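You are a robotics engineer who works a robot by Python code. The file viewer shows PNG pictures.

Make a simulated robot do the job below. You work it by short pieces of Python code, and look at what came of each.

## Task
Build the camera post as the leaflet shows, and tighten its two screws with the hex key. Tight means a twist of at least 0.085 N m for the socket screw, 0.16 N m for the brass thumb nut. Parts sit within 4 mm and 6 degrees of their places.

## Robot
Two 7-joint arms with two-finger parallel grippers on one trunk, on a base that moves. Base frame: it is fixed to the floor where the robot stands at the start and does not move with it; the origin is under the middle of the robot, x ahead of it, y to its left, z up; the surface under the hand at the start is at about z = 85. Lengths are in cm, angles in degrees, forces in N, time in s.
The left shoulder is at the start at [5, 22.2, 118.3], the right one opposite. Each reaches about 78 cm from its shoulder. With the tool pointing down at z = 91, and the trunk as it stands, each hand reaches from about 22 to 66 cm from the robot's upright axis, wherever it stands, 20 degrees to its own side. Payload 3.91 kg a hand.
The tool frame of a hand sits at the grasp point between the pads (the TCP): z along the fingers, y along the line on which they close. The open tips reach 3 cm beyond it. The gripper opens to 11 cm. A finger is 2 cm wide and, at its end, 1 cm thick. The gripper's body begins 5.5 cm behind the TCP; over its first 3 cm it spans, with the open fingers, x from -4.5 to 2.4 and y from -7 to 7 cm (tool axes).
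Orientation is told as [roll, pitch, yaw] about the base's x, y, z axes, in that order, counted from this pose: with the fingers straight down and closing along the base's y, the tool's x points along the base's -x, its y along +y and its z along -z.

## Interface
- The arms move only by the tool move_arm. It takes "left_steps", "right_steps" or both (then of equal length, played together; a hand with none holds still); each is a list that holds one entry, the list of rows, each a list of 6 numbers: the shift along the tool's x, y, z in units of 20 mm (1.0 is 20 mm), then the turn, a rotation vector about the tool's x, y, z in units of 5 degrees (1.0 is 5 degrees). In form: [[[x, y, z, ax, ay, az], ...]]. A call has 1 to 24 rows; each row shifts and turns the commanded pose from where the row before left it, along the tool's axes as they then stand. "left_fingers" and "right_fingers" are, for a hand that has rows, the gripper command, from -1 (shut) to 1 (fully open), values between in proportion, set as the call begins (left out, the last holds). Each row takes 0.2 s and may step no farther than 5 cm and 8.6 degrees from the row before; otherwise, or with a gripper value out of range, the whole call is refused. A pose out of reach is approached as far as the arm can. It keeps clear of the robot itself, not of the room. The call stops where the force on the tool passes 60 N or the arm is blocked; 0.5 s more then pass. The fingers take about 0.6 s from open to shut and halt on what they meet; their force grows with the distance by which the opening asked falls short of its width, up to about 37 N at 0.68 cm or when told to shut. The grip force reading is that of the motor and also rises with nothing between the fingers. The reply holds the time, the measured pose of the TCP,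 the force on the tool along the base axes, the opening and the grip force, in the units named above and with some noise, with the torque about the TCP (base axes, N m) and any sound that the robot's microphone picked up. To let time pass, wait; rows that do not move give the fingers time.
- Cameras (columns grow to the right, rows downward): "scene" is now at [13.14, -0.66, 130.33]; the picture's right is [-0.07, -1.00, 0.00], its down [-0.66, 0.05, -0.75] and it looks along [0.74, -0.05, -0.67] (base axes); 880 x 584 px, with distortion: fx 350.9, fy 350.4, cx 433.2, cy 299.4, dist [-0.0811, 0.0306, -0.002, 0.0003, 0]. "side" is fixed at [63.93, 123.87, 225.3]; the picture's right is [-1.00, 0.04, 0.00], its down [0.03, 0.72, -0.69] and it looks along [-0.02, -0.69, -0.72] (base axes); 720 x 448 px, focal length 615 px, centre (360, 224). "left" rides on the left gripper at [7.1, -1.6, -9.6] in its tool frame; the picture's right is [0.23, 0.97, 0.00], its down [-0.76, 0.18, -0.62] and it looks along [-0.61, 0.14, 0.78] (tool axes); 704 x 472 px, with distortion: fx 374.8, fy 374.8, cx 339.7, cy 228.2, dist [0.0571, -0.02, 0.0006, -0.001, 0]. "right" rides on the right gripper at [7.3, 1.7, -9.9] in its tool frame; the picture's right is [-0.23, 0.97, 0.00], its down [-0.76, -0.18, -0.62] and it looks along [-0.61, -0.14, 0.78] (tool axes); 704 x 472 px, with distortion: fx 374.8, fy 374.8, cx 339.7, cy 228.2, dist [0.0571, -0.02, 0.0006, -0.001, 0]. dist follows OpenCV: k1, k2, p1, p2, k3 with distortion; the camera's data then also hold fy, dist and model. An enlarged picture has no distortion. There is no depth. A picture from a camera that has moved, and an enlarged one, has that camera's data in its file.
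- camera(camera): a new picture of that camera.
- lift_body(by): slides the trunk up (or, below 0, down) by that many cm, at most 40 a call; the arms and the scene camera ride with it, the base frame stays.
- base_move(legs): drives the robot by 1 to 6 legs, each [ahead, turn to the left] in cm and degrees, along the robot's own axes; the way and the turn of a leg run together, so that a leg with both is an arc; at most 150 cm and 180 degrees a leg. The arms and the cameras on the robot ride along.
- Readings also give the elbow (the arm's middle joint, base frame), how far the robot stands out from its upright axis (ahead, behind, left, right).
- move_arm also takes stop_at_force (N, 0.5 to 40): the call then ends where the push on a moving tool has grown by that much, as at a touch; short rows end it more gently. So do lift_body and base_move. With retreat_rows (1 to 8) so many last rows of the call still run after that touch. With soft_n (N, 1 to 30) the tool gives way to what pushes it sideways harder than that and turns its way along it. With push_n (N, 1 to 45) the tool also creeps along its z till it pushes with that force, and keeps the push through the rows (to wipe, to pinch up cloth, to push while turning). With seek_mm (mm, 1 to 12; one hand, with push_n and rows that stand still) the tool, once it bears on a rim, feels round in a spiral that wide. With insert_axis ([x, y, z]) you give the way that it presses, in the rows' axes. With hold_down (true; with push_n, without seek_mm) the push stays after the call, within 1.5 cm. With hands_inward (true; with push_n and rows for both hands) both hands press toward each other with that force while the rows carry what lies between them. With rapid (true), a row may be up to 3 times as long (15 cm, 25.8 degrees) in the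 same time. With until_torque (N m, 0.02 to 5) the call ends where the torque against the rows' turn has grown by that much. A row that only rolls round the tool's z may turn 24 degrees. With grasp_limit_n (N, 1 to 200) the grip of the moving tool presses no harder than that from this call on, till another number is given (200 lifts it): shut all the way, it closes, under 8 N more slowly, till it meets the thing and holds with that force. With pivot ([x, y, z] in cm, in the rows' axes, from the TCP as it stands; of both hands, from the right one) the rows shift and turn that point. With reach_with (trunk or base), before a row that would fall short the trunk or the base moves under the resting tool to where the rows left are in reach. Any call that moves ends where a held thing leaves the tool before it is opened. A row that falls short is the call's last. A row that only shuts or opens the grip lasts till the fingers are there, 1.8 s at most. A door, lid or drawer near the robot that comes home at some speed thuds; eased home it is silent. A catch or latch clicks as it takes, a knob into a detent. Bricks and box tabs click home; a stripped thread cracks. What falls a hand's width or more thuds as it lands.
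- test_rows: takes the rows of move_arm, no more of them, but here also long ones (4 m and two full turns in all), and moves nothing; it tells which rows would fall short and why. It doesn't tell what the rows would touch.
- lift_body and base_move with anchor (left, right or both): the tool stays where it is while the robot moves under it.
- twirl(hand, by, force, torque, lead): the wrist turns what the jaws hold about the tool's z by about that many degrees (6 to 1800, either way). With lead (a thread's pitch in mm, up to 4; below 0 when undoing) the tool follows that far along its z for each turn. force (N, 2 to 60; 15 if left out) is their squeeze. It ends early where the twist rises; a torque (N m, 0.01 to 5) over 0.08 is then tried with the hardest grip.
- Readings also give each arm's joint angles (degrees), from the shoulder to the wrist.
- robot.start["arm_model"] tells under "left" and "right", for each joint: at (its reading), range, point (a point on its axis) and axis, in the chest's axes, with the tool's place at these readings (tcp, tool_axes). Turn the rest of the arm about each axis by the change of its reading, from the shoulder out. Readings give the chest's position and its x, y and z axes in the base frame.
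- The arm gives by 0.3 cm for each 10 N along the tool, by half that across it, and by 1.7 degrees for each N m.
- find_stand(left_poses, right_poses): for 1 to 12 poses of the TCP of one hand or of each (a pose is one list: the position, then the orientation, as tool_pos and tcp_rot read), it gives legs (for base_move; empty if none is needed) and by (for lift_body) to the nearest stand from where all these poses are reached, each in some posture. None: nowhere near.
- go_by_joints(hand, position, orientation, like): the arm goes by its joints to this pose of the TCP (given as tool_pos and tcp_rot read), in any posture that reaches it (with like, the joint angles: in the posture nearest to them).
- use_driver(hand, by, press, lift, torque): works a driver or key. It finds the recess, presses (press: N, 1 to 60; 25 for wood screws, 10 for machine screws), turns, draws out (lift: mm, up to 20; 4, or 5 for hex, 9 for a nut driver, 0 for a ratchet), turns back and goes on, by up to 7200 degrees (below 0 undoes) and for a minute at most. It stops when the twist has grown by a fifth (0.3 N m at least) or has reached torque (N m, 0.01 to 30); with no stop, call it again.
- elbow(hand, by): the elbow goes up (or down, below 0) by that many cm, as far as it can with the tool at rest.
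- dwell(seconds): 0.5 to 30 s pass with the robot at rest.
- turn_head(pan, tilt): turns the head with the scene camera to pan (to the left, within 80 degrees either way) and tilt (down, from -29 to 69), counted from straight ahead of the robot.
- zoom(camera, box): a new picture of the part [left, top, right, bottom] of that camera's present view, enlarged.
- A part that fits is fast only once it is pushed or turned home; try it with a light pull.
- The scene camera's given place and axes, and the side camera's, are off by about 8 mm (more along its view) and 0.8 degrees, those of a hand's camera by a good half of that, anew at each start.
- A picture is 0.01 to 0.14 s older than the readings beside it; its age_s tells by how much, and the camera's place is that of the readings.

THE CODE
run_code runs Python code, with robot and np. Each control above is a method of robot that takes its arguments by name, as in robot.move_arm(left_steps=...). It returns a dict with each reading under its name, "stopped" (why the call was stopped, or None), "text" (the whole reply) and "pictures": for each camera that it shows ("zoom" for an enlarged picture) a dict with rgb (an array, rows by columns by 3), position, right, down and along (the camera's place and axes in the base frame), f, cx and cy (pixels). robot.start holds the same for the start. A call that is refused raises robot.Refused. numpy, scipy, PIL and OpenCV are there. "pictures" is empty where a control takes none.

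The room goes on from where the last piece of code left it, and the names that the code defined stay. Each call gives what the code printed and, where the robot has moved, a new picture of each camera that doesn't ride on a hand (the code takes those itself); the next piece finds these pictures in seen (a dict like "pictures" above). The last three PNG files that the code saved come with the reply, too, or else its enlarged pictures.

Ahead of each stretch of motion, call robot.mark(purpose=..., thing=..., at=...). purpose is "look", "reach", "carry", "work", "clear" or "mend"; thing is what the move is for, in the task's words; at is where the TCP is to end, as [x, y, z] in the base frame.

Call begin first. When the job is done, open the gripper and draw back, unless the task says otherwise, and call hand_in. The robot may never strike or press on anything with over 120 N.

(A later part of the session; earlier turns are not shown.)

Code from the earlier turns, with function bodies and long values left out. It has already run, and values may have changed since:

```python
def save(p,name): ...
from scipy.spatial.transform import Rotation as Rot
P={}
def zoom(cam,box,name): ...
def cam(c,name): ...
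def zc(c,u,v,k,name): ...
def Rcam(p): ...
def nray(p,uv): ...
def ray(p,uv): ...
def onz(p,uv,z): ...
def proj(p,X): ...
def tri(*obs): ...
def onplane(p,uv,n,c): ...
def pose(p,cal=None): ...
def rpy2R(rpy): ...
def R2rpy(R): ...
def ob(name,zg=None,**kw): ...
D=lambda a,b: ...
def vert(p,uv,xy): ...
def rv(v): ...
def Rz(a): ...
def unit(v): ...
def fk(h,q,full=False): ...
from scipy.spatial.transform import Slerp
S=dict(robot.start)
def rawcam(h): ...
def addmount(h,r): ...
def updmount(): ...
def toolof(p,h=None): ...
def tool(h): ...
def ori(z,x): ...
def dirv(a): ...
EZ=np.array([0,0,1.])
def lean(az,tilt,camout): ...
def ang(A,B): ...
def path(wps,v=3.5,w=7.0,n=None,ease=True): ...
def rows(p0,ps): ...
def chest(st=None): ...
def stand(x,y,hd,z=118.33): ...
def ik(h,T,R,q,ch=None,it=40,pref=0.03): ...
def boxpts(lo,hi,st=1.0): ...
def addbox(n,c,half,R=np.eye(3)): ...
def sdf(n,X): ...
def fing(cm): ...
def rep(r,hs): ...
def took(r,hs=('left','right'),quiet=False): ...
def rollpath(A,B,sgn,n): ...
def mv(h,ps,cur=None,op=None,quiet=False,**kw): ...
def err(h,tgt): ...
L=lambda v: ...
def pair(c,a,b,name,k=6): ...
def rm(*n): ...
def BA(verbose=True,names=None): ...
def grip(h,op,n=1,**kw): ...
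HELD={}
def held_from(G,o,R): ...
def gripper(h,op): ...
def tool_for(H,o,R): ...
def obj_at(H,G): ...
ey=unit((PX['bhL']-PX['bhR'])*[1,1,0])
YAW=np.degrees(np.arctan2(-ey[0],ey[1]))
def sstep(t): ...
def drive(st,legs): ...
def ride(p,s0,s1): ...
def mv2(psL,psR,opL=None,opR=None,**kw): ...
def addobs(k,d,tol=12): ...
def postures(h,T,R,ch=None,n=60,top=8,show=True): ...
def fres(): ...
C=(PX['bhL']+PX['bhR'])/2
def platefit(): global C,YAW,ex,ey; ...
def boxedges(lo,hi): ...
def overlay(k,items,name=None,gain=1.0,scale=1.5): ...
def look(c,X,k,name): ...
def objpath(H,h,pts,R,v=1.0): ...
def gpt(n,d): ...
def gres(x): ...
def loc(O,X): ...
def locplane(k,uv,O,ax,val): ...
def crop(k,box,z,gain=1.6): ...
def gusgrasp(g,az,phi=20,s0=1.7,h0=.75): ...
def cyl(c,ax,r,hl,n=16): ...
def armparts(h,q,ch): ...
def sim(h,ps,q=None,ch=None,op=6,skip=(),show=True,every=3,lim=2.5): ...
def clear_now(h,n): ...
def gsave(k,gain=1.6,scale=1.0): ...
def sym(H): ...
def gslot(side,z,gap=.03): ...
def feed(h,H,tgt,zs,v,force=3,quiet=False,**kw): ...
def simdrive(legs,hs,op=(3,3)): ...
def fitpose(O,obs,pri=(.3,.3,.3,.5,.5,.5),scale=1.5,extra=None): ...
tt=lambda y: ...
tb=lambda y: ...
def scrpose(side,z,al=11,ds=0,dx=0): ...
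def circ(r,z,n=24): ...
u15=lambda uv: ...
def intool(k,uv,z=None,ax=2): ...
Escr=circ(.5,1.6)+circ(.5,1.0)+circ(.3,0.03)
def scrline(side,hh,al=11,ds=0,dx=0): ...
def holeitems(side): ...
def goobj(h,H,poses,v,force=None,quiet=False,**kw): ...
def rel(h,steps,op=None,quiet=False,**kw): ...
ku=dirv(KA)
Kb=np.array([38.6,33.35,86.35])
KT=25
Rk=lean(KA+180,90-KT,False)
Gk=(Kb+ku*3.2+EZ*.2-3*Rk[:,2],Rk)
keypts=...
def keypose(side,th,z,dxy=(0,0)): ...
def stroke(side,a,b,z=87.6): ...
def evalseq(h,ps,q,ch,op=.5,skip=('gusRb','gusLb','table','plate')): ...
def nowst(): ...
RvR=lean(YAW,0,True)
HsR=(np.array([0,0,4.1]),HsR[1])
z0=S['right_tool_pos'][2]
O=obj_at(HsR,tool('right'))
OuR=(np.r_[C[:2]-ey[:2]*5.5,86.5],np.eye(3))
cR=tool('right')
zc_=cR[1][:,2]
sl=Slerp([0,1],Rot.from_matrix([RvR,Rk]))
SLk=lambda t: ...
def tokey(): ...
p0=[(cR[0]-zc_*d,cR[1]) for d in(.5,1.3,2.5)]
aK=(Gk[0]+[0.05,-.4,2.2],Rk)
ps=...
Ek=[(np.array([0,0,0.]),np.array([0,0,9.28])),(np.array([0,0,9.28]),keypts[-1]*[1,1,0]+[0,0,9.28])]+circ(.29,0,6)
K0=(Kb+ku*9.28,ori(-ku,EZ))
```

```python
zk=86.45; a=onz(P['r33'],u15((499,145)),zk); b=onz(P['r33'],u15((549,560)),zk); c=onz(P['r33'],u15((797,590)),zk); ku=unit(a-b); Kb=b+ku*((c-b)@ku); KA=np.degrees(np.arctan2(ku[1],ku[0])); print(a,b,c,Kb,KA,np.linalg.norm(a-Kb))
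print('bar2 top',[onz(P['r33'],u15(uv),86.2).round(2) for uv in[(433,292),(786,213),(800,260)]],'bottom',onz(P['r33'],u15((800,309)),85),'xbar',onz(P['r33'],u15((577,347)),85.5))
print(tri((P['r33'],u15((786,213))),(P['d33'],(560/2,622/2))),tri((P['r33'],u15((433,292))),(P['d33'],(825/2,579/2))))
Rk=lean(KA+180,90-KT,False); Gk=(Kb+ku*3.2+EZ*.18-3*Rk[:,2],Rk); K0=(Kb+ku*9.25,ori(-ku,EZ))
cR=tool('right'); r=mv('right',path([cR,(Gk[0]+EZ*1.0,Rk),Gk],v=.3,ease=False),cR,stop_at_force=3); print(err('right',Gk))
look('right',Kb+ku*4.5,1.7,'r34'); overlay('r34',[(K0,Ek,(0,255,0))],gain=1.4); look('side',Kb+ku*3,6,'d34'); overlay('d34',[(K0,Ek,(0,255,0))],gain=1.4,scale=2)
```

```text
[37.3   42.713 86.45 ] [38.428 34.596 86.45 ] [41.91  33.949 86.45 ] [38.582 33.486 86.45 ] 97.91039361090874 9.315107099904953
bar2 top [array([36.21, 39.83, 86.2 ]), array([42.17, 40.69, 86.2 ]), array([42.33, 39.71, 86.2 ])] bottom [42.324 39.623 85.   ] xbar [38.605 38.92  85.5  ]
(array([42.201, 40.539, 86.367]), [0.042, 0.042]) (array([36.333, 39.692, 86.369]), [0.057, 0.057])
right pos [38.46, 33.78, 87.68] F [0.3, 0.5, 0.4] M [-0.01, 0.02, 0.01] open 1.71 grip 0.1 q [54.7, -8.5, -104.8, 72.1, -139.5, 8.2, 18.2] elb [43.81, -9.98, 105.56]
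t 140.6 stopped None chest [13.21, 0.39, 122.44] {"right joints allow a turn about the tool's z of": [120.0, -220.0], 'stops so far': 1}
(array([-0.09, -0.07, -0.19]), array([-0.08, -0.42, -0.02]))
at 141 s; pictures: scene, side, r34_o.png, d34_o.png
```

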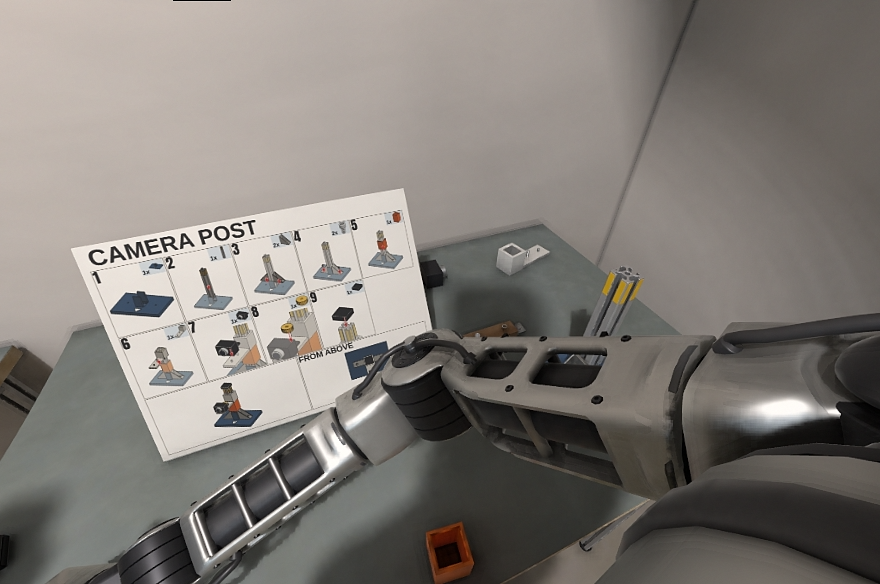

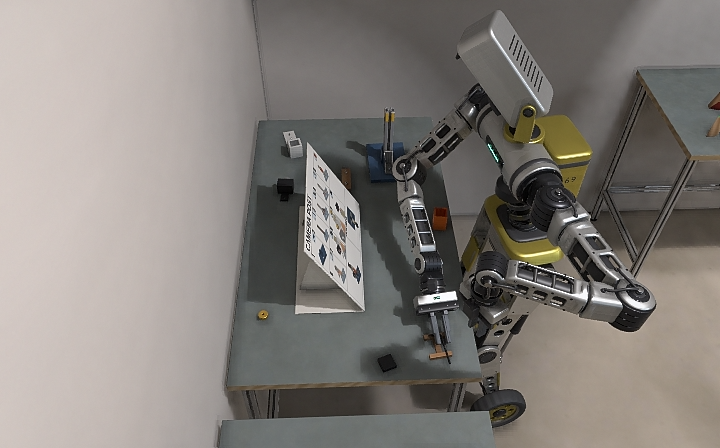

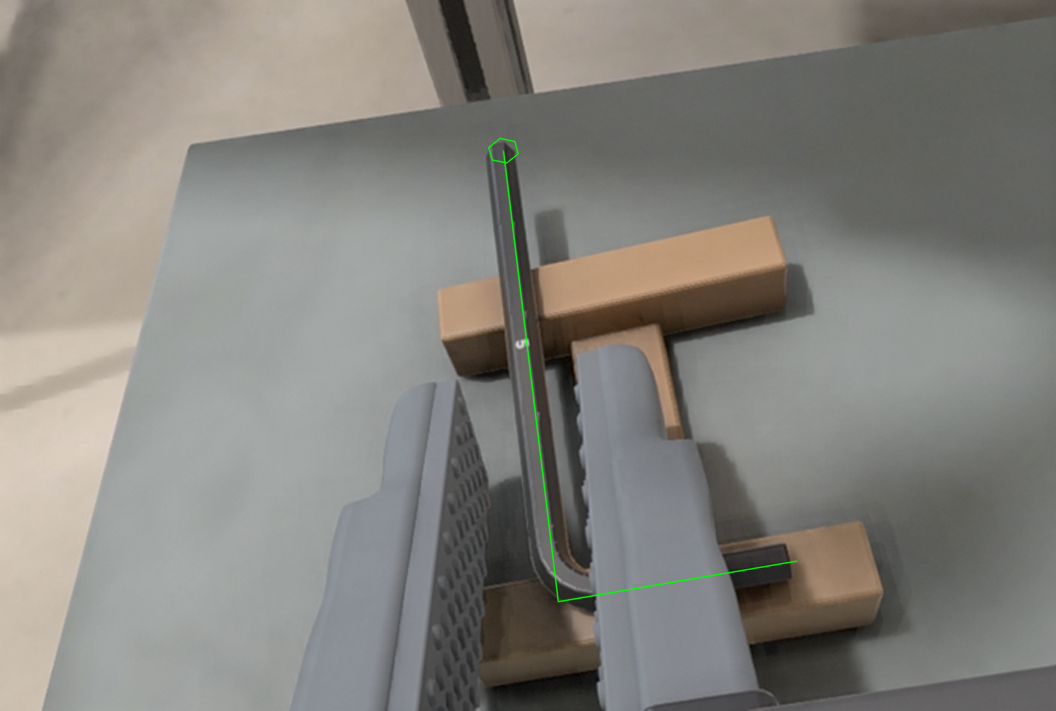

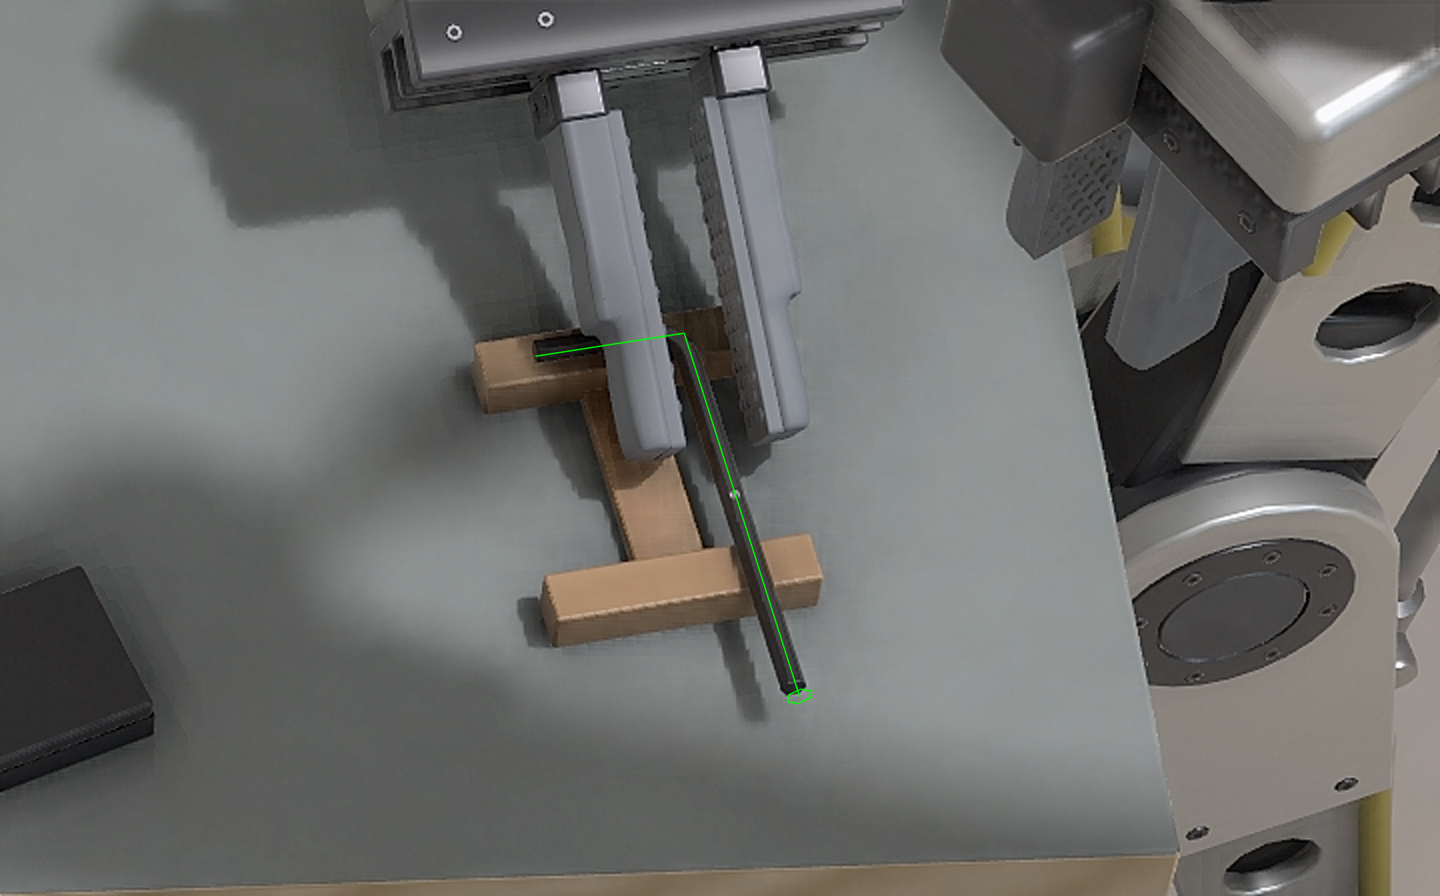

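```python
r=grip('right',0,2,grasp_limit_n=200); Gk0=tool('right'); GkRead=(np.array(S['right_tool_pos']),rpy2R(S['right_tcp_rot']))
Hk=held_from(Gk0,*K0); print(Hk)
zoom('right',[200,20,480,260],'r35'); gsave('r35',1.5)
robot.mark(purpose='carry',thing='hex key',at=L(Gk0[0]+EZ*2.5))
r=mv('right',[(Gk0[0]+EZ*z,Gk0[1]) for z in(.3,.8,1.6,2.5)],Gk0)
zoom('right',[200,20,480,260],'r36'); gsave('r36',1.5); Ok=obj_at(Hk,tool('right')); look('side',Ok[0]-ku*5,6,'d36'); overlay('d36',[(Ok,Ek,(0,255,0))],gain=1.4,scale=2)
```

```text
right pos [38.44, 33.79, 87.69] F [-0.5, -0.1, 1.4] M [-0.03, 0.0, 0.0] open 0.43 grip 36.8 q [54.7, -8.5, -104.8, 72.2, -139.5, 8.2, 18.2] elb [43.81, -9.98, 105.56]
t 141.4 stopped None chest [13.21, 0.39, 122.44] {'left_mean force': [-0.11, -0.07, 0.3], 'right_mean force': [-0.15, 0.29, 0.33], "right joints allow a turn about the tool's z of": [120.0, -220.0], 'stops so far': 1}
(array([2.596, 0.107, 8.53 ]), array([[ 0.905,  0.006, -0.425],
       [ 0.007, -1.   ,  0.   ],
       [-0.425, -0.003, -0.905]]))
right pos [38.32, 33.91, 90.34] F [-0.5, 0.1, 0.2] M [-0.03, 0.0, 0.0] open 0.43 grip 37.4 q [56.1, -7.1, -102.0, 77.1, -139.3, 12.5, 18.3] elb [44.73, -10.55, 105.92]
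t 142.7 stopped None chest [13.21, 0.4, 122.44] {"right joints allow a turn about the tool's z of": [110.0, -220.0], 'stops so far': 1}
at 143 s; pictures: scene, side, r35.png, r36.png, d36_o.png
```

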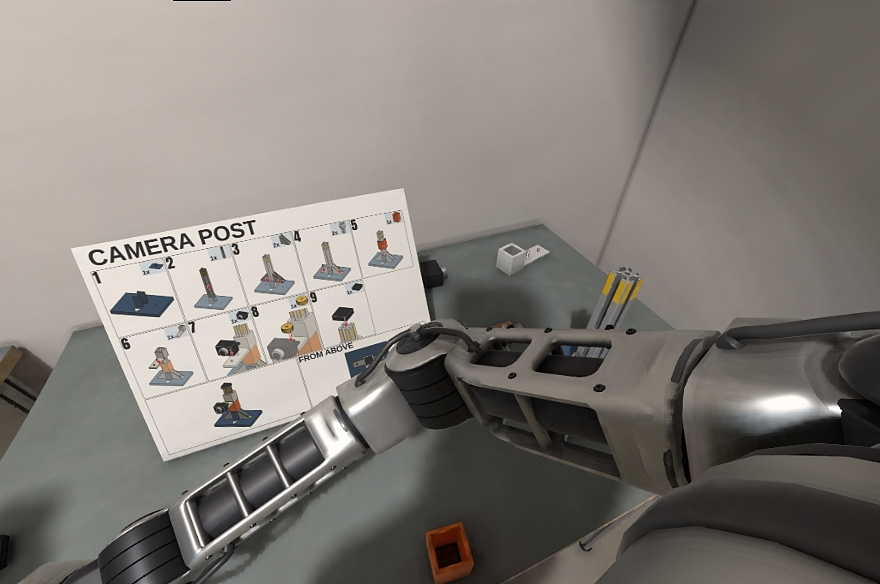

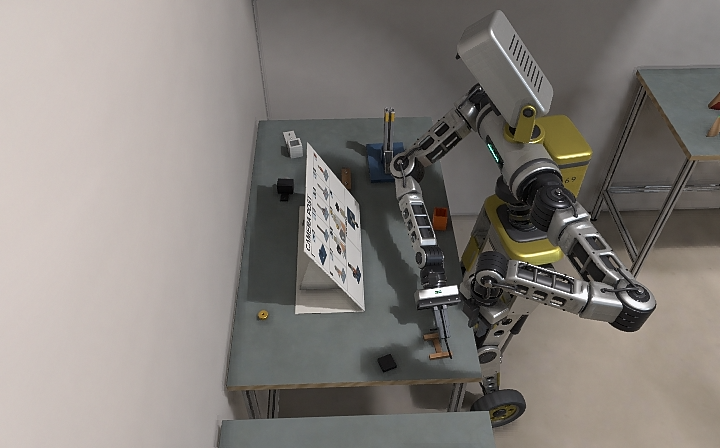

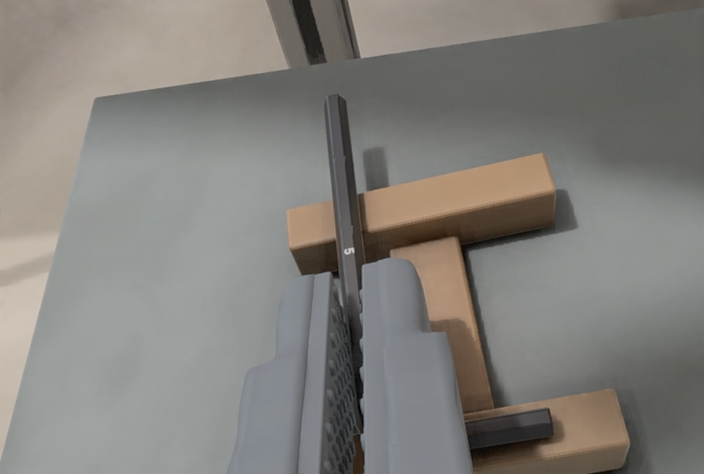

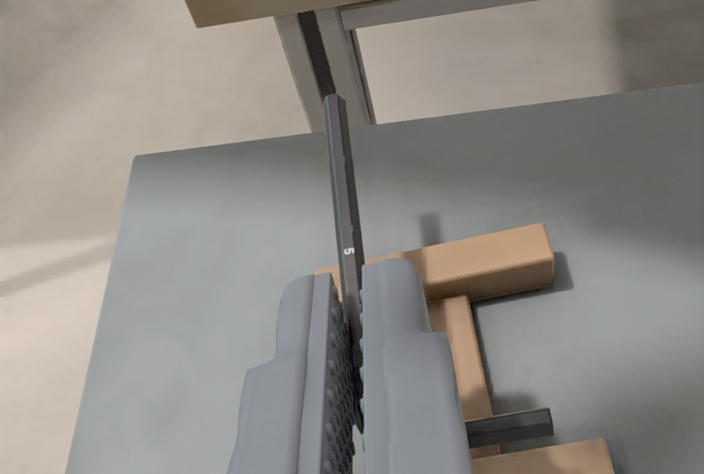

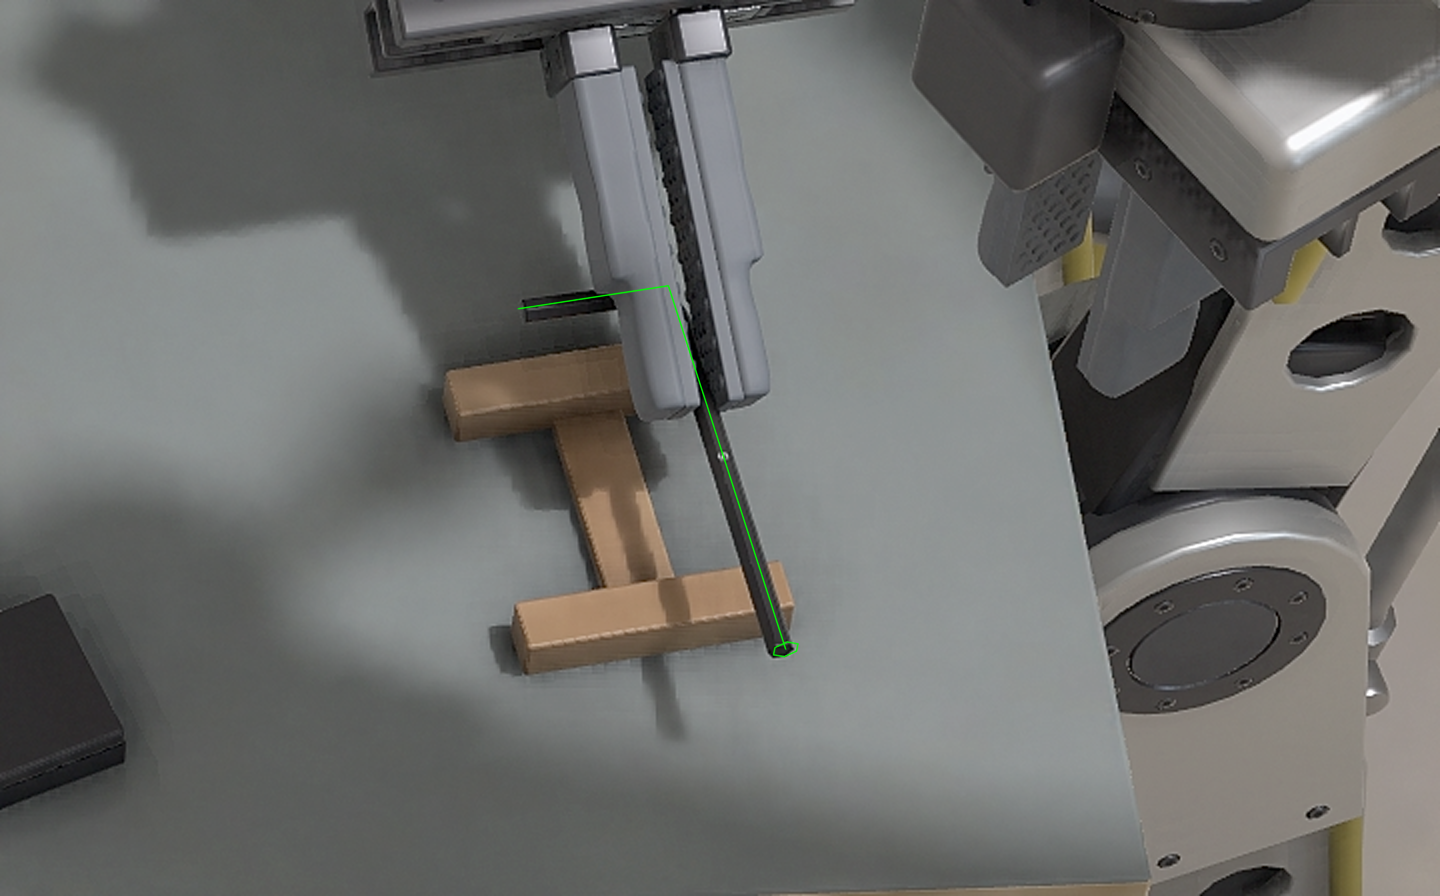

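```python
zoom('right',[285,45,385,112],'r36t'); gsave('r36t',1.6)
o,Rr=Hk; Rr=ori(Rr[:,2]*[1,0,1],Rr[:,0]*[1,0,1]); Hk=(np.array([o[0],0.03,o[2]]),Rr)
HELD['right']=keypts@Hk[1].T+Hk[0]; print(HELD['right'][-1])
stK=nowst(); cR=tool('right')
for hd in(-20,-25):
    stW=drive(stK,[[0,hd-stK[2]]]); chW=stand(*stW,122.4)
    preW=tool_for(Hk,np.array([45.5,-25,95.]),Rz(YAW+90+45)); preK=ride(preW,stW,stK)
    mid=tool_for(Hk,np.array([47,12,95.]),Rz(110)@rv([0,np.radians(25),0]))
    print(preK[0],mid[0],mid[1][:,2])
    sl=Slerp([0,1],Rot.from_matrix([cR[1],preK[1]]))
    ps=path([cR,(cR[0]+[2,-4,6],sl(.15).as_matrix()),(np.array([47,12,101.]),sl(.6).as_matrix()),preK],v=4,w=7.5)
    q=sim('right',ps,op=.5,every=4)
    simdrive([[0,hd-stK[2]]],{'right':(preK,q),'left':(tool('left'),S['left_joint angles'])},op=(.5,2))
    seq=path([preW,stroke(1,45,0,89.5)[0]])+stroke(1,45,-75)+stroke(1,-75,45)+stroke(1,45,-75)
    q=sim('right',seq,q,chW,op=.5,every=6,skip=['gusLb','gusRb','plate','table'])
    seq=path([seq[-1],tool_for(Hk,np.array([50,-31.5,93.]),Rz(15)),tool_for(Hk,np.array([54,-37.5,94.]),Rz(0)),tool_for(Hk,np.array([50,-43.5,93.]),Rz(-15)),stroke(-1,70,0,89.5)[0]])+stroke(-1,70,-50)+stroke(-1,-50,70)
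    q=sim('right',seq,q,chW,op=.5,every=6,skip=['gusLb','gusRb','plate','table'])
```

```text
[-1.356  3.43   0.111]
[ 52.628  -5.179 103.824] [ 45.301  16.58  102.459] [ 0.263 -0.721 -0.641]
0 [38.8 32.9 92.1] [  62.   -6. -104.   82. -136.   16.   19.] elb [ 46. -11. 108.] err 0.00
4 [42.6 24.1 98.6] [ 104.   -4. -121.   99.  -86.   17.  -11.] elb [ 50. -12. 129.] err 0.00
8 [ 46.7  12.7 100.9] [ 116.    7. -122.  110.  -78.   38.  -36.] elb [ 49. -18. 134.] err 0.00
12 [ 50.6   1.2 102.9] [ 128.   14. -129.  122.  -86.   52.  -49.] elb [ 47. -22. 139.] err 0.00
15 [ 52.6  -5.2 103.8] [ 131.   19. -134.  130.  -98.   59.  -53.] elb [ 46. -25. 140.] err 0.00
close: {} joint margin (13, 3, 14)
end [ 13.21   0.4  -20.  ] {}
0 [ 44.9 -25.1 103.1] [ 129.   21. -135.  129. -101.   60.  -54.] elb [ 29. -39. 139.] err 0.00
6 [ 46.9 -31.   96.4] [ 110.   31. -132.  119. -114.   67.  -54.] elb [ 29. -44. 130.] err 0.00
12 [ 48.2 -30.8  96.4] [ 102.   23. -123.   97.  -89.   85.  -16.] elb [ 33. -41. 127.] err 0.00
18 [ 48.9 -31.6  96.4] [  98.   23. -120.   79.  -71.   90.   13.] elb [ 33. -41. 125.] err 0.00
24 [ 48.  -30.8  96.4] [ 103.   24. -123.  101.  -93.   84.  -22.] elb [ 33. -41. 128.] err 0.00
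30 [ 46.8 -31.2  96.4] [ 108.   37. -129.  122. -119.   67.  -64.] elb [ 27. -46. 129.] err 0.00
36 [ 47.7 -30.7  96.4] [ 101.   27. -120.  105. -100.   85.  -28.] elb [ 32. -43. 126.] err 0.00
42 [ 48.8 -31.4  96.4] [  95.   24. -115.   82.  -78.   93.    8.] elb [ 33. -42. 124.] err 0.00
43 [ 48.9 -31.6  96.4] [  95.   25. -115.   79.  -75.   93.   14.] elb [ 33. -42. 124.] err 0.00
close: {('held', 'gusL'): (1.57, 4), ('block', 'post'): (1.87, 43), ('fing', 'post'): (2.43, 17), ('fing', 'gusL'): (1.43, 43), ('held', 'post'): (0.71, 17), ('body', 'post'): (1.09, 17)} joint margin (10, 3, 2)
0 [ 49.5 -31.3  98.5] [  97.   24. -114.   78.  -73.   95.   14.] elb [ 33. -42. 125.] err 0.00
6 [ 51.  -43.8 101.7] [  99.   29. -119.   53.  -62.  100.   14.] elb [ 31. -44. 125.] err 0.00
12 [ 49.  -43.9  96.4] [  94.   39. -119.   60.  -55.   88.   42.] elb [ 27. -47. 123.] err 0.00
18 [ 47.7 -44.2  96.4] [ 101.   57. -124.   82.  -53.   61.   98.] elb [ 19. -51. 125.] err 0.00
24 [ 47.5 -44.1  96.4] [ 101.   60. -123.   87.  -57.   56.  110.] elb [ 17. -51. 125.] err 0.00
30 [ 48.8 -44.1  96.4] [  94.   42. -117.   62.  -55.   85.   51.] elb [ 26. -48. 123.] err 0.00
34 [ 49.3 -43.4  96.4] [  94.   33. -119.   58.  -64.   93.   19.] elb [ 30. -45. 123.] err 0.00
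close: {('body', 'post'): (1.46, 8), ('block', 'post'): (1.87, 34), ('held', 'post'): (0.99, 0), ('held', 'gusL'): (1.86, 0), ('fing', 'post'): (2.44, 10), ('held', 'gusR'): (1.6, 8), ('fing', 'gusR'): (1.47, 34)} joint margin (12, 6, 4)
[ 52.964  -1.722 103.824] [ 45.301  16.58  102.459] [ 0.263 -0.721 -0.641]
0 [38.8 33.  92. ] [  62.   -6. -104.   82. -136.   15.   19.] elb [ 46. -11. 108.] err 0.00
4 [42.3 24.8 98.4] [ 104.   -5. -122.   98.  -87.   13.  -10.] elb [ 50. -11. 129.] err 0.00
8 [ 46.2  14.1 100.6] [ 114.    6. -122.  109.  -78.   35.  -37.] elb [ 49. -17. 134.] err 0.00
12 [ 50.    4.9 102.6] [ 125.   10. -127.  118.  -83.   48.  -50.] elb [ 47. -20. 139.] err 0.00
16 [ 53.   -1.7 103.8] [ 130.   13. -132.  125.  -96.   57.  -56.] elb [ 46. -22. 140.] err 0.00
close: {} joint margin (15, 3, 15)
end [ 13.21   0.4  -25.  ] {}
0 [ 44.9 -25.1 103.1] [ 129.   15. -133.  125.  -99.   57.  -57.] elb [ 27. -38. 139.] err 0.00
6 [ 46.9 -31.   96.4] [ 111.   24. -132.  115. -111.   64.  -56.] elb [ 28. -43. 131.] err 0.00
12 [ 48.2 -30.8  96.4] [ 103.   15. -124.   91.  -86.   83.  -20.] elb [ 32. -39. 128.] err 0.00
18 [ 48.9 -31.6  96.4] [  98.   15. -121.   72.  -69.   90.    9.] elb [ 32. -39. 125.] err 0.00
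24 [ 48.  -30.8  96.4] [ 103.   16. -124.   95.  -91.   82.  -25.] elb [ 31. -40. 128.] err 0.00
30 [ 46.8 -31.2  96.4] [ 108.   29. -129.  117. -116.   64.  -66.] elb [ 26. -45. 129.] err 0.00
36 [ 47.7 -30.7  96.4] [ 101.   19. -121.  100.  -98.   83.  -31.] elb [ 31. -41. 127.] err 0.00
42 [ 48.8 -31.4  96.4] [  95.   16. -116.   75.  -76.   93.    4.] elb [ 32. -40. 124.] err 0.00
43 [ 48.9 -31.6  96.4] [  95.   16. -116.   72.  -73.   93.   10.] elb [ 32. -40. 124.] err 0.00
close: {('held', 'gusL'): (1.57, 4), ('block', 'post'): (1.87, 43), ('fing', 'post'): (2.43, 17), ('fing', 'gusL'): (1.43, 43), ('held', 'post'): (0.71, 17), ('body', 'post'): (1.09, 17)} joint margin (11, 3, 2)
0 [ 49.5 -31.3  98.5] [  97.   15. -115.   72.  -71.   95.   10.] elb [ 32. -40. 125.] err 0.00
6 [ 51.  -43.8 101.7] [  97.   19. -120.   42.  -61.  101.    9.] elb [ 31. -41. 125.] err 0.00
12 [ 49.  -43.9  96.4] [  93.   28. -120.   51.  -53.   90.   38.] elb [ 27. -45. 123.] err 0.00
18 [ 47.7 -44.2  96.4] [ 100.   48. -124.   77.  -49.   61.   95.] elb [ 19. -50. 125.] err 0.00
24 [ 47.5 -44.1  96.4] [ 100.   51. -123.   82.  -53.   56.  107.] elb [ 17. -50. 125.] err 0.00
30 [ 48.8 -44.1  96.4] [  92.   32. -117.   54.  -53.   87.   48.] elb [ 26. -46. 123.] err 0.00
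34 [ 49.3 -43.4  96.4] [  92.   23. -119.   49.  -63.   95.   14.] elb [ 30. -43. 123.] err 0.00
close: {('body', 'post'): (1.46, 8), ('block', 'post'): (1.87, 34), ('held', 'post'): (0.99, 0), ('held', 'gusL'): (1.86, 0), ('fing', 'post'): (2.44, 10), ('held', 'gusR'): (1.6, 8), ('fing', 'gusR'): (1.47, 34)} joint margin (10, 6, 4)
at 143 s; pictures: r36t.png
```

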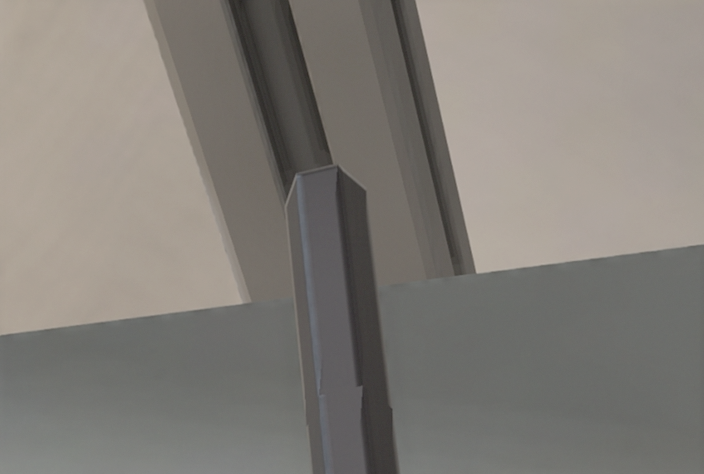

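```python
import inspect
cam('scene','s40'); cam('side','d40'); cam('right','r40')
print({k:v for k,v in S.items() if k not in('text',)})
stK=nowst(); stW=drive(stK,[[0,-30]]); print(stK,stW)
cR=tool('right')
preW=tool_for(Hk,np.array([45.5,-25,95.]),Rz(YAW+135)); preK=ride(preW,stW,stK)
print(preW,preK)
sl=Slerp([0,1],Rot.from_matrix([cR[1],preK[1]]))
psK=path([cR,(cR[0]+[2,-4,6],sl(.15).as_matrix()),(np.array([47,12,101.]),sl(.6).as_matrix()),preK],v=4,w=7.5)
print(len(psK)); qK=sim('right',psK,op=.5)
print(robot.test_rows(right_steps=[rows(cR,psK)[:24]])['text'])
```

```text
121, 117],
        [125, 121, 117],
        [126, 121, 116]],

       [[136, 124, 117],
        [134, 123, 116],
        [135, 123, 116],
        ...,
        [126, 120, 116],
        [127, 122, 118],
        [126, 121, 117]]], shape=(584, 880, 3), dtype=uint8)}, 'right': {'position': array([ 21.32, -26.72, 129.24]), 'right': array([0.229, 0.974, 0.001]), 'down': array([ 0.761, -0.179,  0.623]), 'along': array([ 0.607, -0.142, -0.782]), 'f': 374.8, 'cx': 339.7, 'cy': 228.2, 'fy': 374.8, 'dist': array([ 0.057, -0.02 ,  0.001, -0.001,  0.   ]), 'model': 'radial', 'age_s': 0.031, 'rgb': array([[[122, 117, 113],
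        [122, 118, 114],
        [123, 119, 115],
        ...,
        [140, 145, 140],
        [139, 144, 139],
        [139, 145, 140]],

       [[122, 117, 114],
        [123, 118, 114],
        [124, 120, 116],
        ...,
        [139, 143, 139],
        [139, 143, 139],
        [139, 144, 140]],

       [[123, 119, 115],
        [122, 117, 113],
        [122, 118, 114],
        ...,
        [138, 143, 139],
        [139, 142, 139],
        [139, 143, 140]],

       ...,

       [[114, 110, 106],
        [115, 111, 106],
        [114, 109, 105],
        ...,
        [111, 108, 102],
        [112, 108, 102],
        [111, 107, 101]],

       [[114, 110, 106],
        [115, 111, 106],
        [116, 112, 108],
        ...,
        [110, 107, 101],
        [111, 107, 101],
        [113, 109, 102]],

       [[114, 111, 106],
        [116, 113, 107],
        [114, 111, 106],
        ...,
        [112, 108, 102],
        [112, 108, 102],
        [111, 107, 101]]], shape=(472, 704, 3), dtype=uint8)}, 'left': {'position': array([ 33.29,  -2.75, 123.42]), 'right': array([-0.228,  0.974, -0.   ]), 'down': array([0.762, 0.179, 0.622]), 'along': array([ 0.606,  0.142, -0.783]), 'f': 374.8, 'cx': 339.7, 'cy': 228.2, 'fy': 374.8, 'dist': array([ 0.057, -0.02 ,  0.001, -0.001,  0.   ]), 'model': 'radial', 'age_s': 0.051, 'rgb': array([[[ 39,  51,  66],
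        [ 40,  52,  67],
        [ 42,  54,  68],
        ...,
        [139, 149, 151],
        [141, 150, 151],
        [142, 150, 151]],

       [[ 39,  51,  66],
        [ 40,  51,  66],
        [ 40,  51,  66],
        ...,
        [139, 150, 151],
        [141, 150, 152],
        [141, 149, 151]],

       [[ 41,  52,  66],
        [ 40,  51,  65],
        [ 40,  52,  66],
        ...,
        [139, 149, 150],
        [141, 150, 152],
        [140, 149, 151]],

       ...,

       [[108, 110, 108],
        [107, 109, 108],
        [107, 109, 108],
        ...,
        [192, 189, 188],
        [193, 191, 189],
        [193, 192, 188]],

       [[108, 110, 108],
        [107, 109, 107],
        [108, 110, 108],
        ...,
        [194, 191, 189],
        [194, 192, 189],
        [193, 192, 188]],

       [[109, 110, 107],
        [107, 110, 107],
        [107, 110, 107],
        ...,
        [193, 190, 188],
        [194, 191, 189],
        [193, 191, 188]]], shape=(472, 704, 3), dtype=uint8)}, 'side': {'position': array([ 63.93, 123.87, 225.3 ]), 'right': array([-0.999,  0.036,  0.   ]), 'down': array([ 0.026,  0.722, -0.691]), 'along': array([-0.025, -0.691, -0.723]), 'f': 615.4, 'cx': 360.0, 'cy': 224.0, 'age_s': 0.063, 'rgb': array([[[205, 197, 192],
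        [206, 196, 192],
        [204, 194, 190],
        ...,
        [140, 137, 136],
        [140, 137, 136],
        [142, 140, 139]],

       [[205, 196, 190],
        [205, 196, 191],
        [205, 195, 191],
        ...,
        [141, 138, 138],
        [139, 136, 136],
        [140, 137, 137]],

       [[206, 196, 191],
        [206, 196, 191],
        [205, 194, 190],
        ...,
        [140, 138, 137],
        [140, 138, 137],
        [140, 138, 137]],

       ...,

       [[202, 192, 189],
        [201, 192, 188],
        [201, 191, 188],
        ...,
        [155, 143, 129],
        [151, 139, 126],
        [152, 140, 128]],

       [[203, 193, 189],
        [201, 191, 188],
        [202, 192, 189],
        ...,
        [154, 142, 129],
        [153, 141, 127],
        [154, 142, 129]],

       [[201, 192, 188],
        [203, 193, 189],
        [202, 191, 188],
        ...,
        [157, 144, 132],
        [156, 143, 130],
        [154, 140, 127]]], shape=(448, 720, 3), dtype=uint8)}}, 'arm_model': {'left': {'at': [111.62, 12.13, -88.89, 88.47, 111.08, -96.02, 77.71], 'range': [[-66.0, 170.0], [-23.0, 147.0], [-147.0, 147.0], [2.0, 144.0], [-164.0, 164.0], [-115.0, 115.0], [-172.0, 172.0]], 'point': [[5.0, 15.78, 0.0], [5.0, 22.22, 0.0], [13.11, 24.1, 3.22], [32.42, 26.52, 10.91], [36.19, 18.04, 12.6], [40.35, -0.99, 14.65], [40.35, -0.99, 9.15]], 'axis': [[0.0, -1.0, 0.0], [-0.3685, 0.0, 0.9296], [-0.9089, -0.2101, -0.3603], [0.3722, -0.019, -0.9279], [-0.2124, 0.9715, -0.105], [-0.9769, -0.2136, 0.0001], [0.0, 0.0002, 1.0]], 'slides': [False, False, False, False, False, False, False], 'tcp': [40.35, -0.99, -4.35], 'tool_axes': [[-1.0, -0.0007, 0.0], [-0.0007, 1.0, -0.0002], [0.0, -0.0002, -1.0]]}, 'right': {'at': [5.16, 128.18, 22.06, 122.53, -43.78, 89.24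, -141.8], 'range': [[-66.0, 170.0], [-23.0, 147.0], [-147.0, 147.0], [2.0, 144.0], [-164.0, 164.0], [-115.0, 115.0], [-172.0, 172.0]], 'point': [[5.0, -15.78, 0.0], [5.0, -22.22, 0.0], [4.5, -29.24, 5.5], [5.14, -45.15, 19.08], [13.25, -40.53, 20.4], [28.64, -28.42, 20.15], [28.64, -28.42, 14.65]], 'axis': [[0.0, -1.0, 0.0], [-0.996, 0.0, -0.0899], [-0.0556, -0.7861, 0.6157], [-0.4395, 0.5729, 0.6918], [0.7857, 0.6184, -0.013], [-0.6185, 0.7858, 0.0], [0.0002, 0.0002, -1.0]], 'slides': [False, False, False, False, False, False, False], 'tcp': [28.64, -28.41, 1.15], 'tool_axes': [[-1.0, -0.0001, -0.0002], [-0.0001, 1.0, 0.0002], [0.0002, 0.0002, -1.0]]}}, "left joints allow a turn about the tool's z of": [220.0, -120.0], 'left_mean force': [-0.11, -0.07, 0.3], 'right_mean force': [-0.15, 0.29, 0.33], "right joints allow a turn about the tool's z of": [110.0, -220.0], 'stopped in row 7 (left hand)': 'the held thing left the tool; the commanded pose is now the measured one', 'stops so far': 1, 'stopped in leg 1': "the robot was blocked (the scanner: something stands in the base's way); the commanded pose is now the measured one", 'stopped in row 10 (right hand)': "the force on the tool changed by as much as was asked; the commanded pose now lies on the row's line, as far along as the tool got", 'stopped in row 13 (right hand)': "the force on the tool changed by as much as was asked; the commanded pose now lies on the row's line, as far along as the tool got", 'stopped in row 14 (left hand)': "the force on the tool changed by as much as was asked; the commanded pose now lies on the row's line, as far along as the tool got", 'stopped in row 10 (left hand)': "the force on the tool changed by as much as was asked; the commanded pose now lies on the row's line, as far along as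 the tool got", 'stopped in row 12 (right hand)': "the force on the tool changed by as much as was asked; the commanded pose now lies on the row's line, as far along as the tool got"}
[13.21   0.4   10.021] [ 13.21    0.4   -19.979]
(array([ 44.548, -24.152, 103.824]), array([[-0.661,  0.683,  0.31 ],
       [ 0.618,  0.731, -0.29 ],
       [-0.425,  0.   , -0.905]])) (array([ 52.626,  -5.193, 103.824]), array([[-0.882,  0.226,  0.414],
       [ 0.205,  0.974, -0.096],
       [-0.425,  0.   , -0.905]]))
16
0 [38.8 32.9 92.1] [  62.   -6. -104.   82. -136.   16.   19.] elb [ 46. -11. 108.] err 0.00
3 [41.6 26.7 97.8] [  97.   -5. -118.   96. -100.   15.    3.] elb [ 50. -11. 125.] err 0.00
6 [44.7 18.5 99.8] [ 109.    2. -120.  104.  -79.   29.  -26.] elb [ 50. -15. 131.] err 0.00
9 [ 47.7   9.9 101.4] [ 119.    8. -123.  113.  -79.   42.  -40.] elb [ 49. -19. 136.] err 0.00
12 [ 50.6   1.2 102.9] [ 128.   14. -129.  122.  -86.   52.  -49.] elb [ 47. -22. 139.] err 0.00
15 [ 52.6  -5.2 103.8] [ 131.   19. -134.  130.  -98.   59.  -53.] elb [ 46. -25. 140.] err 0.00
close: {} joint margin (13, 3, 14)
every row is in reach
at 143 s; pictures: scene, side, s40.png, d40.png, r40.png
```

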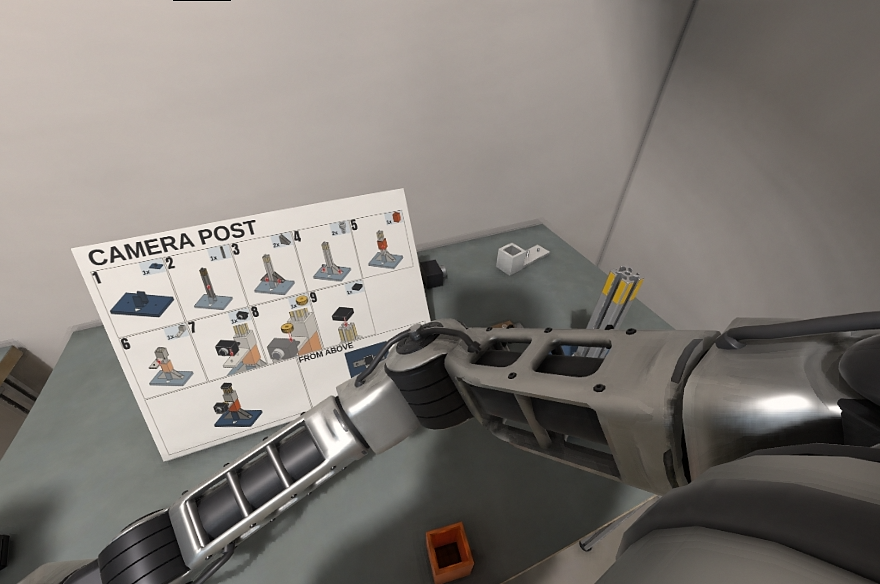

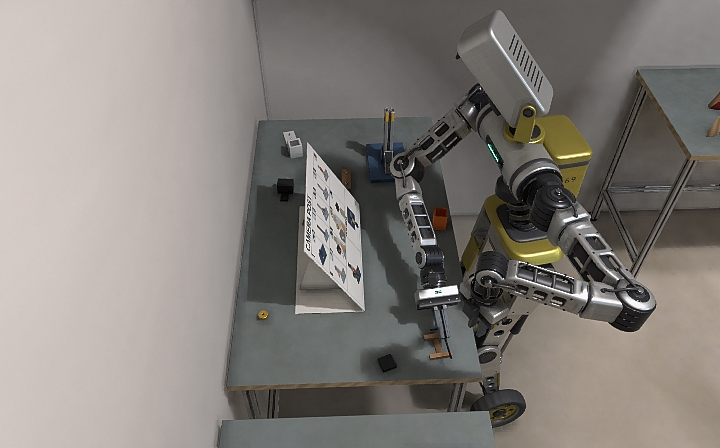

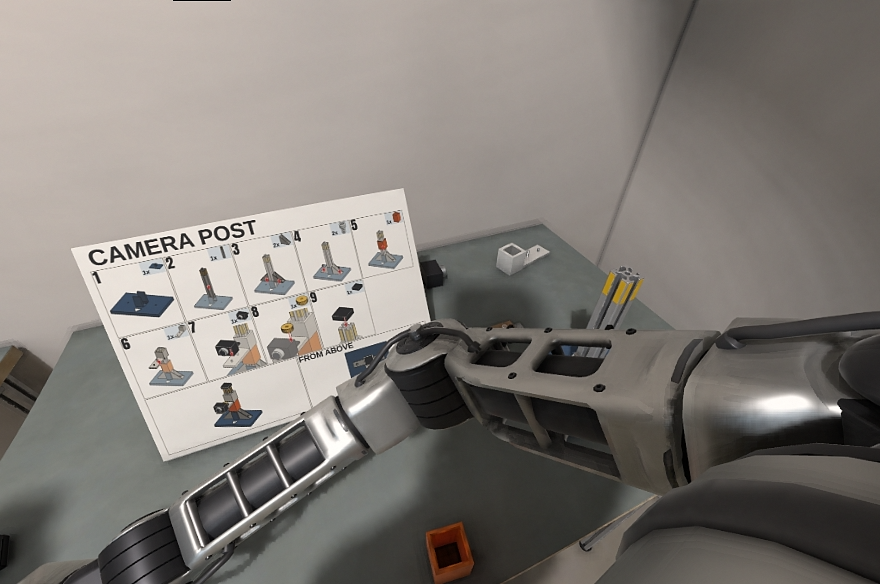

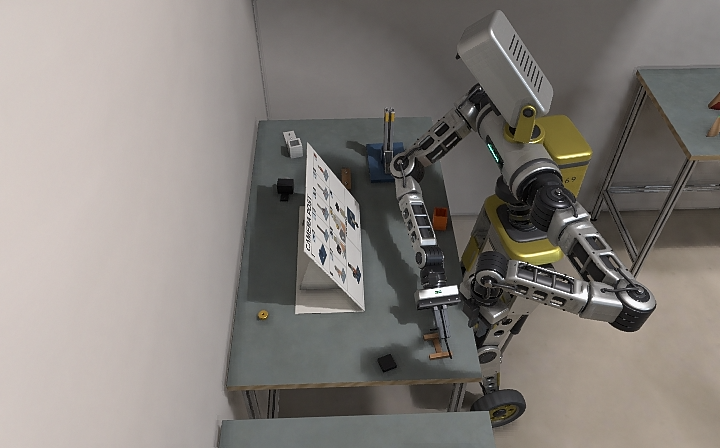

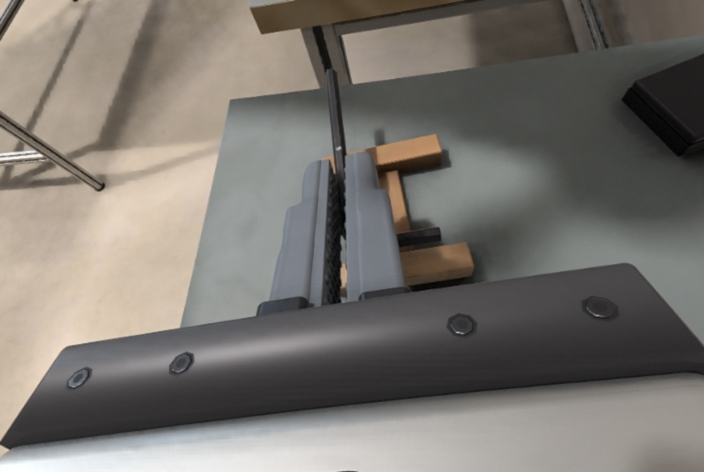

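```python
cL=tool('left')
simdrive([[0,-30]],{'right':(preK,qK),'left':(cL,S['left_joint angles'])},op=(.5,2))
chW=stand(*stW,chest()[0][2])
ps=path([preW,tool_for(Hk,*keypose(1,45,90.5))],v=3,w=7)
q1=sim('right',ps,qK,chW,op=.5,every=10)
q2=sim('right',stroke(1,45,-75),q1,chW,op=.5,skip=('plate',))
```

```text
end [ 13.21    0.4   -19.979] {}
0 [ 44.9 -25.1 103.2] [ 129.   21. -135.  129. -101.   60.  -54.] elb [ 29. -39. 139.] err 0.00
4 [ 46.8 -31.2  99.3] [ 118.   34. -135.  123. -112.   62.  -64.] elb [ 27. -45. 133.] err 0.00
close: {('held', 'gusL'): (1.57, 4), ('held', 'gusLb'): (1.4, 4), ('block', 'post'): (2.33, 4), ('fing', 'post'): (2.45, 4)} joint margin (10, 3, 2)
0 [ 46.8 -31.2  96.4] [ 112.   34. -135.  122. -118.   63.  -61.] elb [ 28. -45. 131.] err 0.00
3 [ 47.3 -30.8  96.4] [ 107.   27. -128.  113. -105.   75.  -40.] elb [ 31. -43. 129.] err 0.00
6 [ 48.  -30.8  96.4] [ 103.   23. -124.  101.  -93.   83.  -22.] elb [ 33. -41. 128.] err 0.00
9 [ 48.6 -31.1  96.4] [ 100.   22. -122.   89.  -81.   88.   -5.] elb [ 33. -41. 126.] err 0.00
12 [ 48.9 -31.6  96.4] [  98.   23. -120.   79.  -71.   90.   13.] elb [ 33. -41. 125.] err 0.00
close: {('block', 'post'): (1.87, 12), ('fing', 'post'): (2.43, 12), ('fing', 'gusL'): (1.43, 12), ('held', 'gusL'): (1.57, 0), ('held', 'gusLb'): (-1.1, 0), ('held', 'post'): (0.71, 12), ('body', 'post'): (1.09, 12)} joint margin (12, 3, 0)
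at 143 s; pictures: none, as the robot has not moved
```

```python
robot.mark(purpose='carry',thing='hex key',at=L(preK[0]))
r=mv('right',psK,cR)
print(err('right',preK), np.round(S['right_joint angles']))
zoom('right',[200,20,480,260],'r41')
```

```text
right pos [52.68, -5.11, 103.42] F [-0.2, 0.3, 0.1] M [-0.02, -0.03, -0.02] open 0.43 grip 36.6 q [127.0, 21.8, -131.0, 129.1, -100.1, 63.7, -53.4] elb [46.55, -25.79, 138.43]
t 146.3 stopped None chest [13.23, 0.36, 122.41] {"right joints allow a turn about the tool's z of": [230.0, -120.0], 'stops so far': 1}
(array([-0.01,  0.03, -0.34]), array([-0.18,  0.24, -0.1 ])) [ 127.   22. -131.  129. -100.   64.  -53.]
at 146 s; pictures: scene, side, r41.png
```

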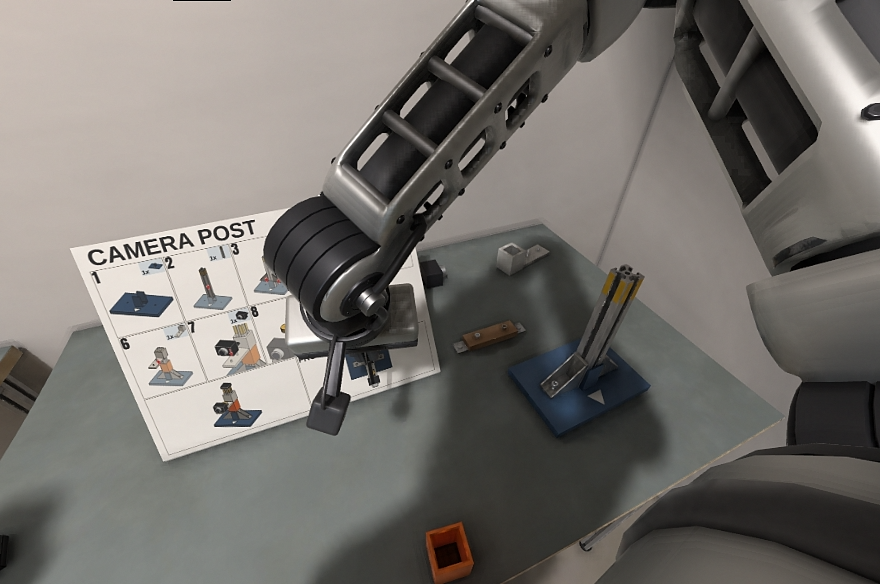

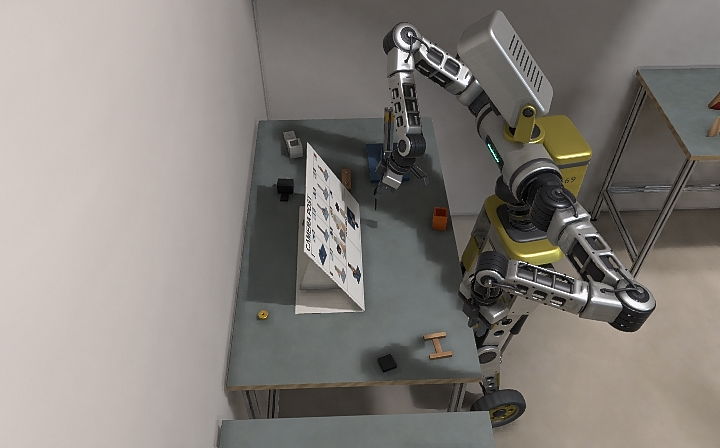

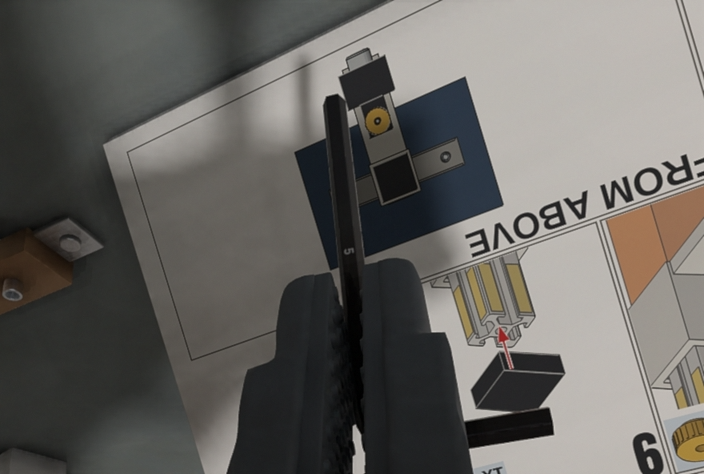

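```python
zc('scene',490,336,6,'s41w')
look('scene',np.r_[C[:2]+ey[:2]*5.5,88],6,'s41s')
Gn=tool('right'); tip=obj_at(Hk,Gn)[0]; print(tip)
look('scene',tip+[0,0,2],6,'s41k')
```

```text
[53.829 -5.456 94.651]
at 146 s; pictures: s41w.png, s41s.png, s41k.png
```

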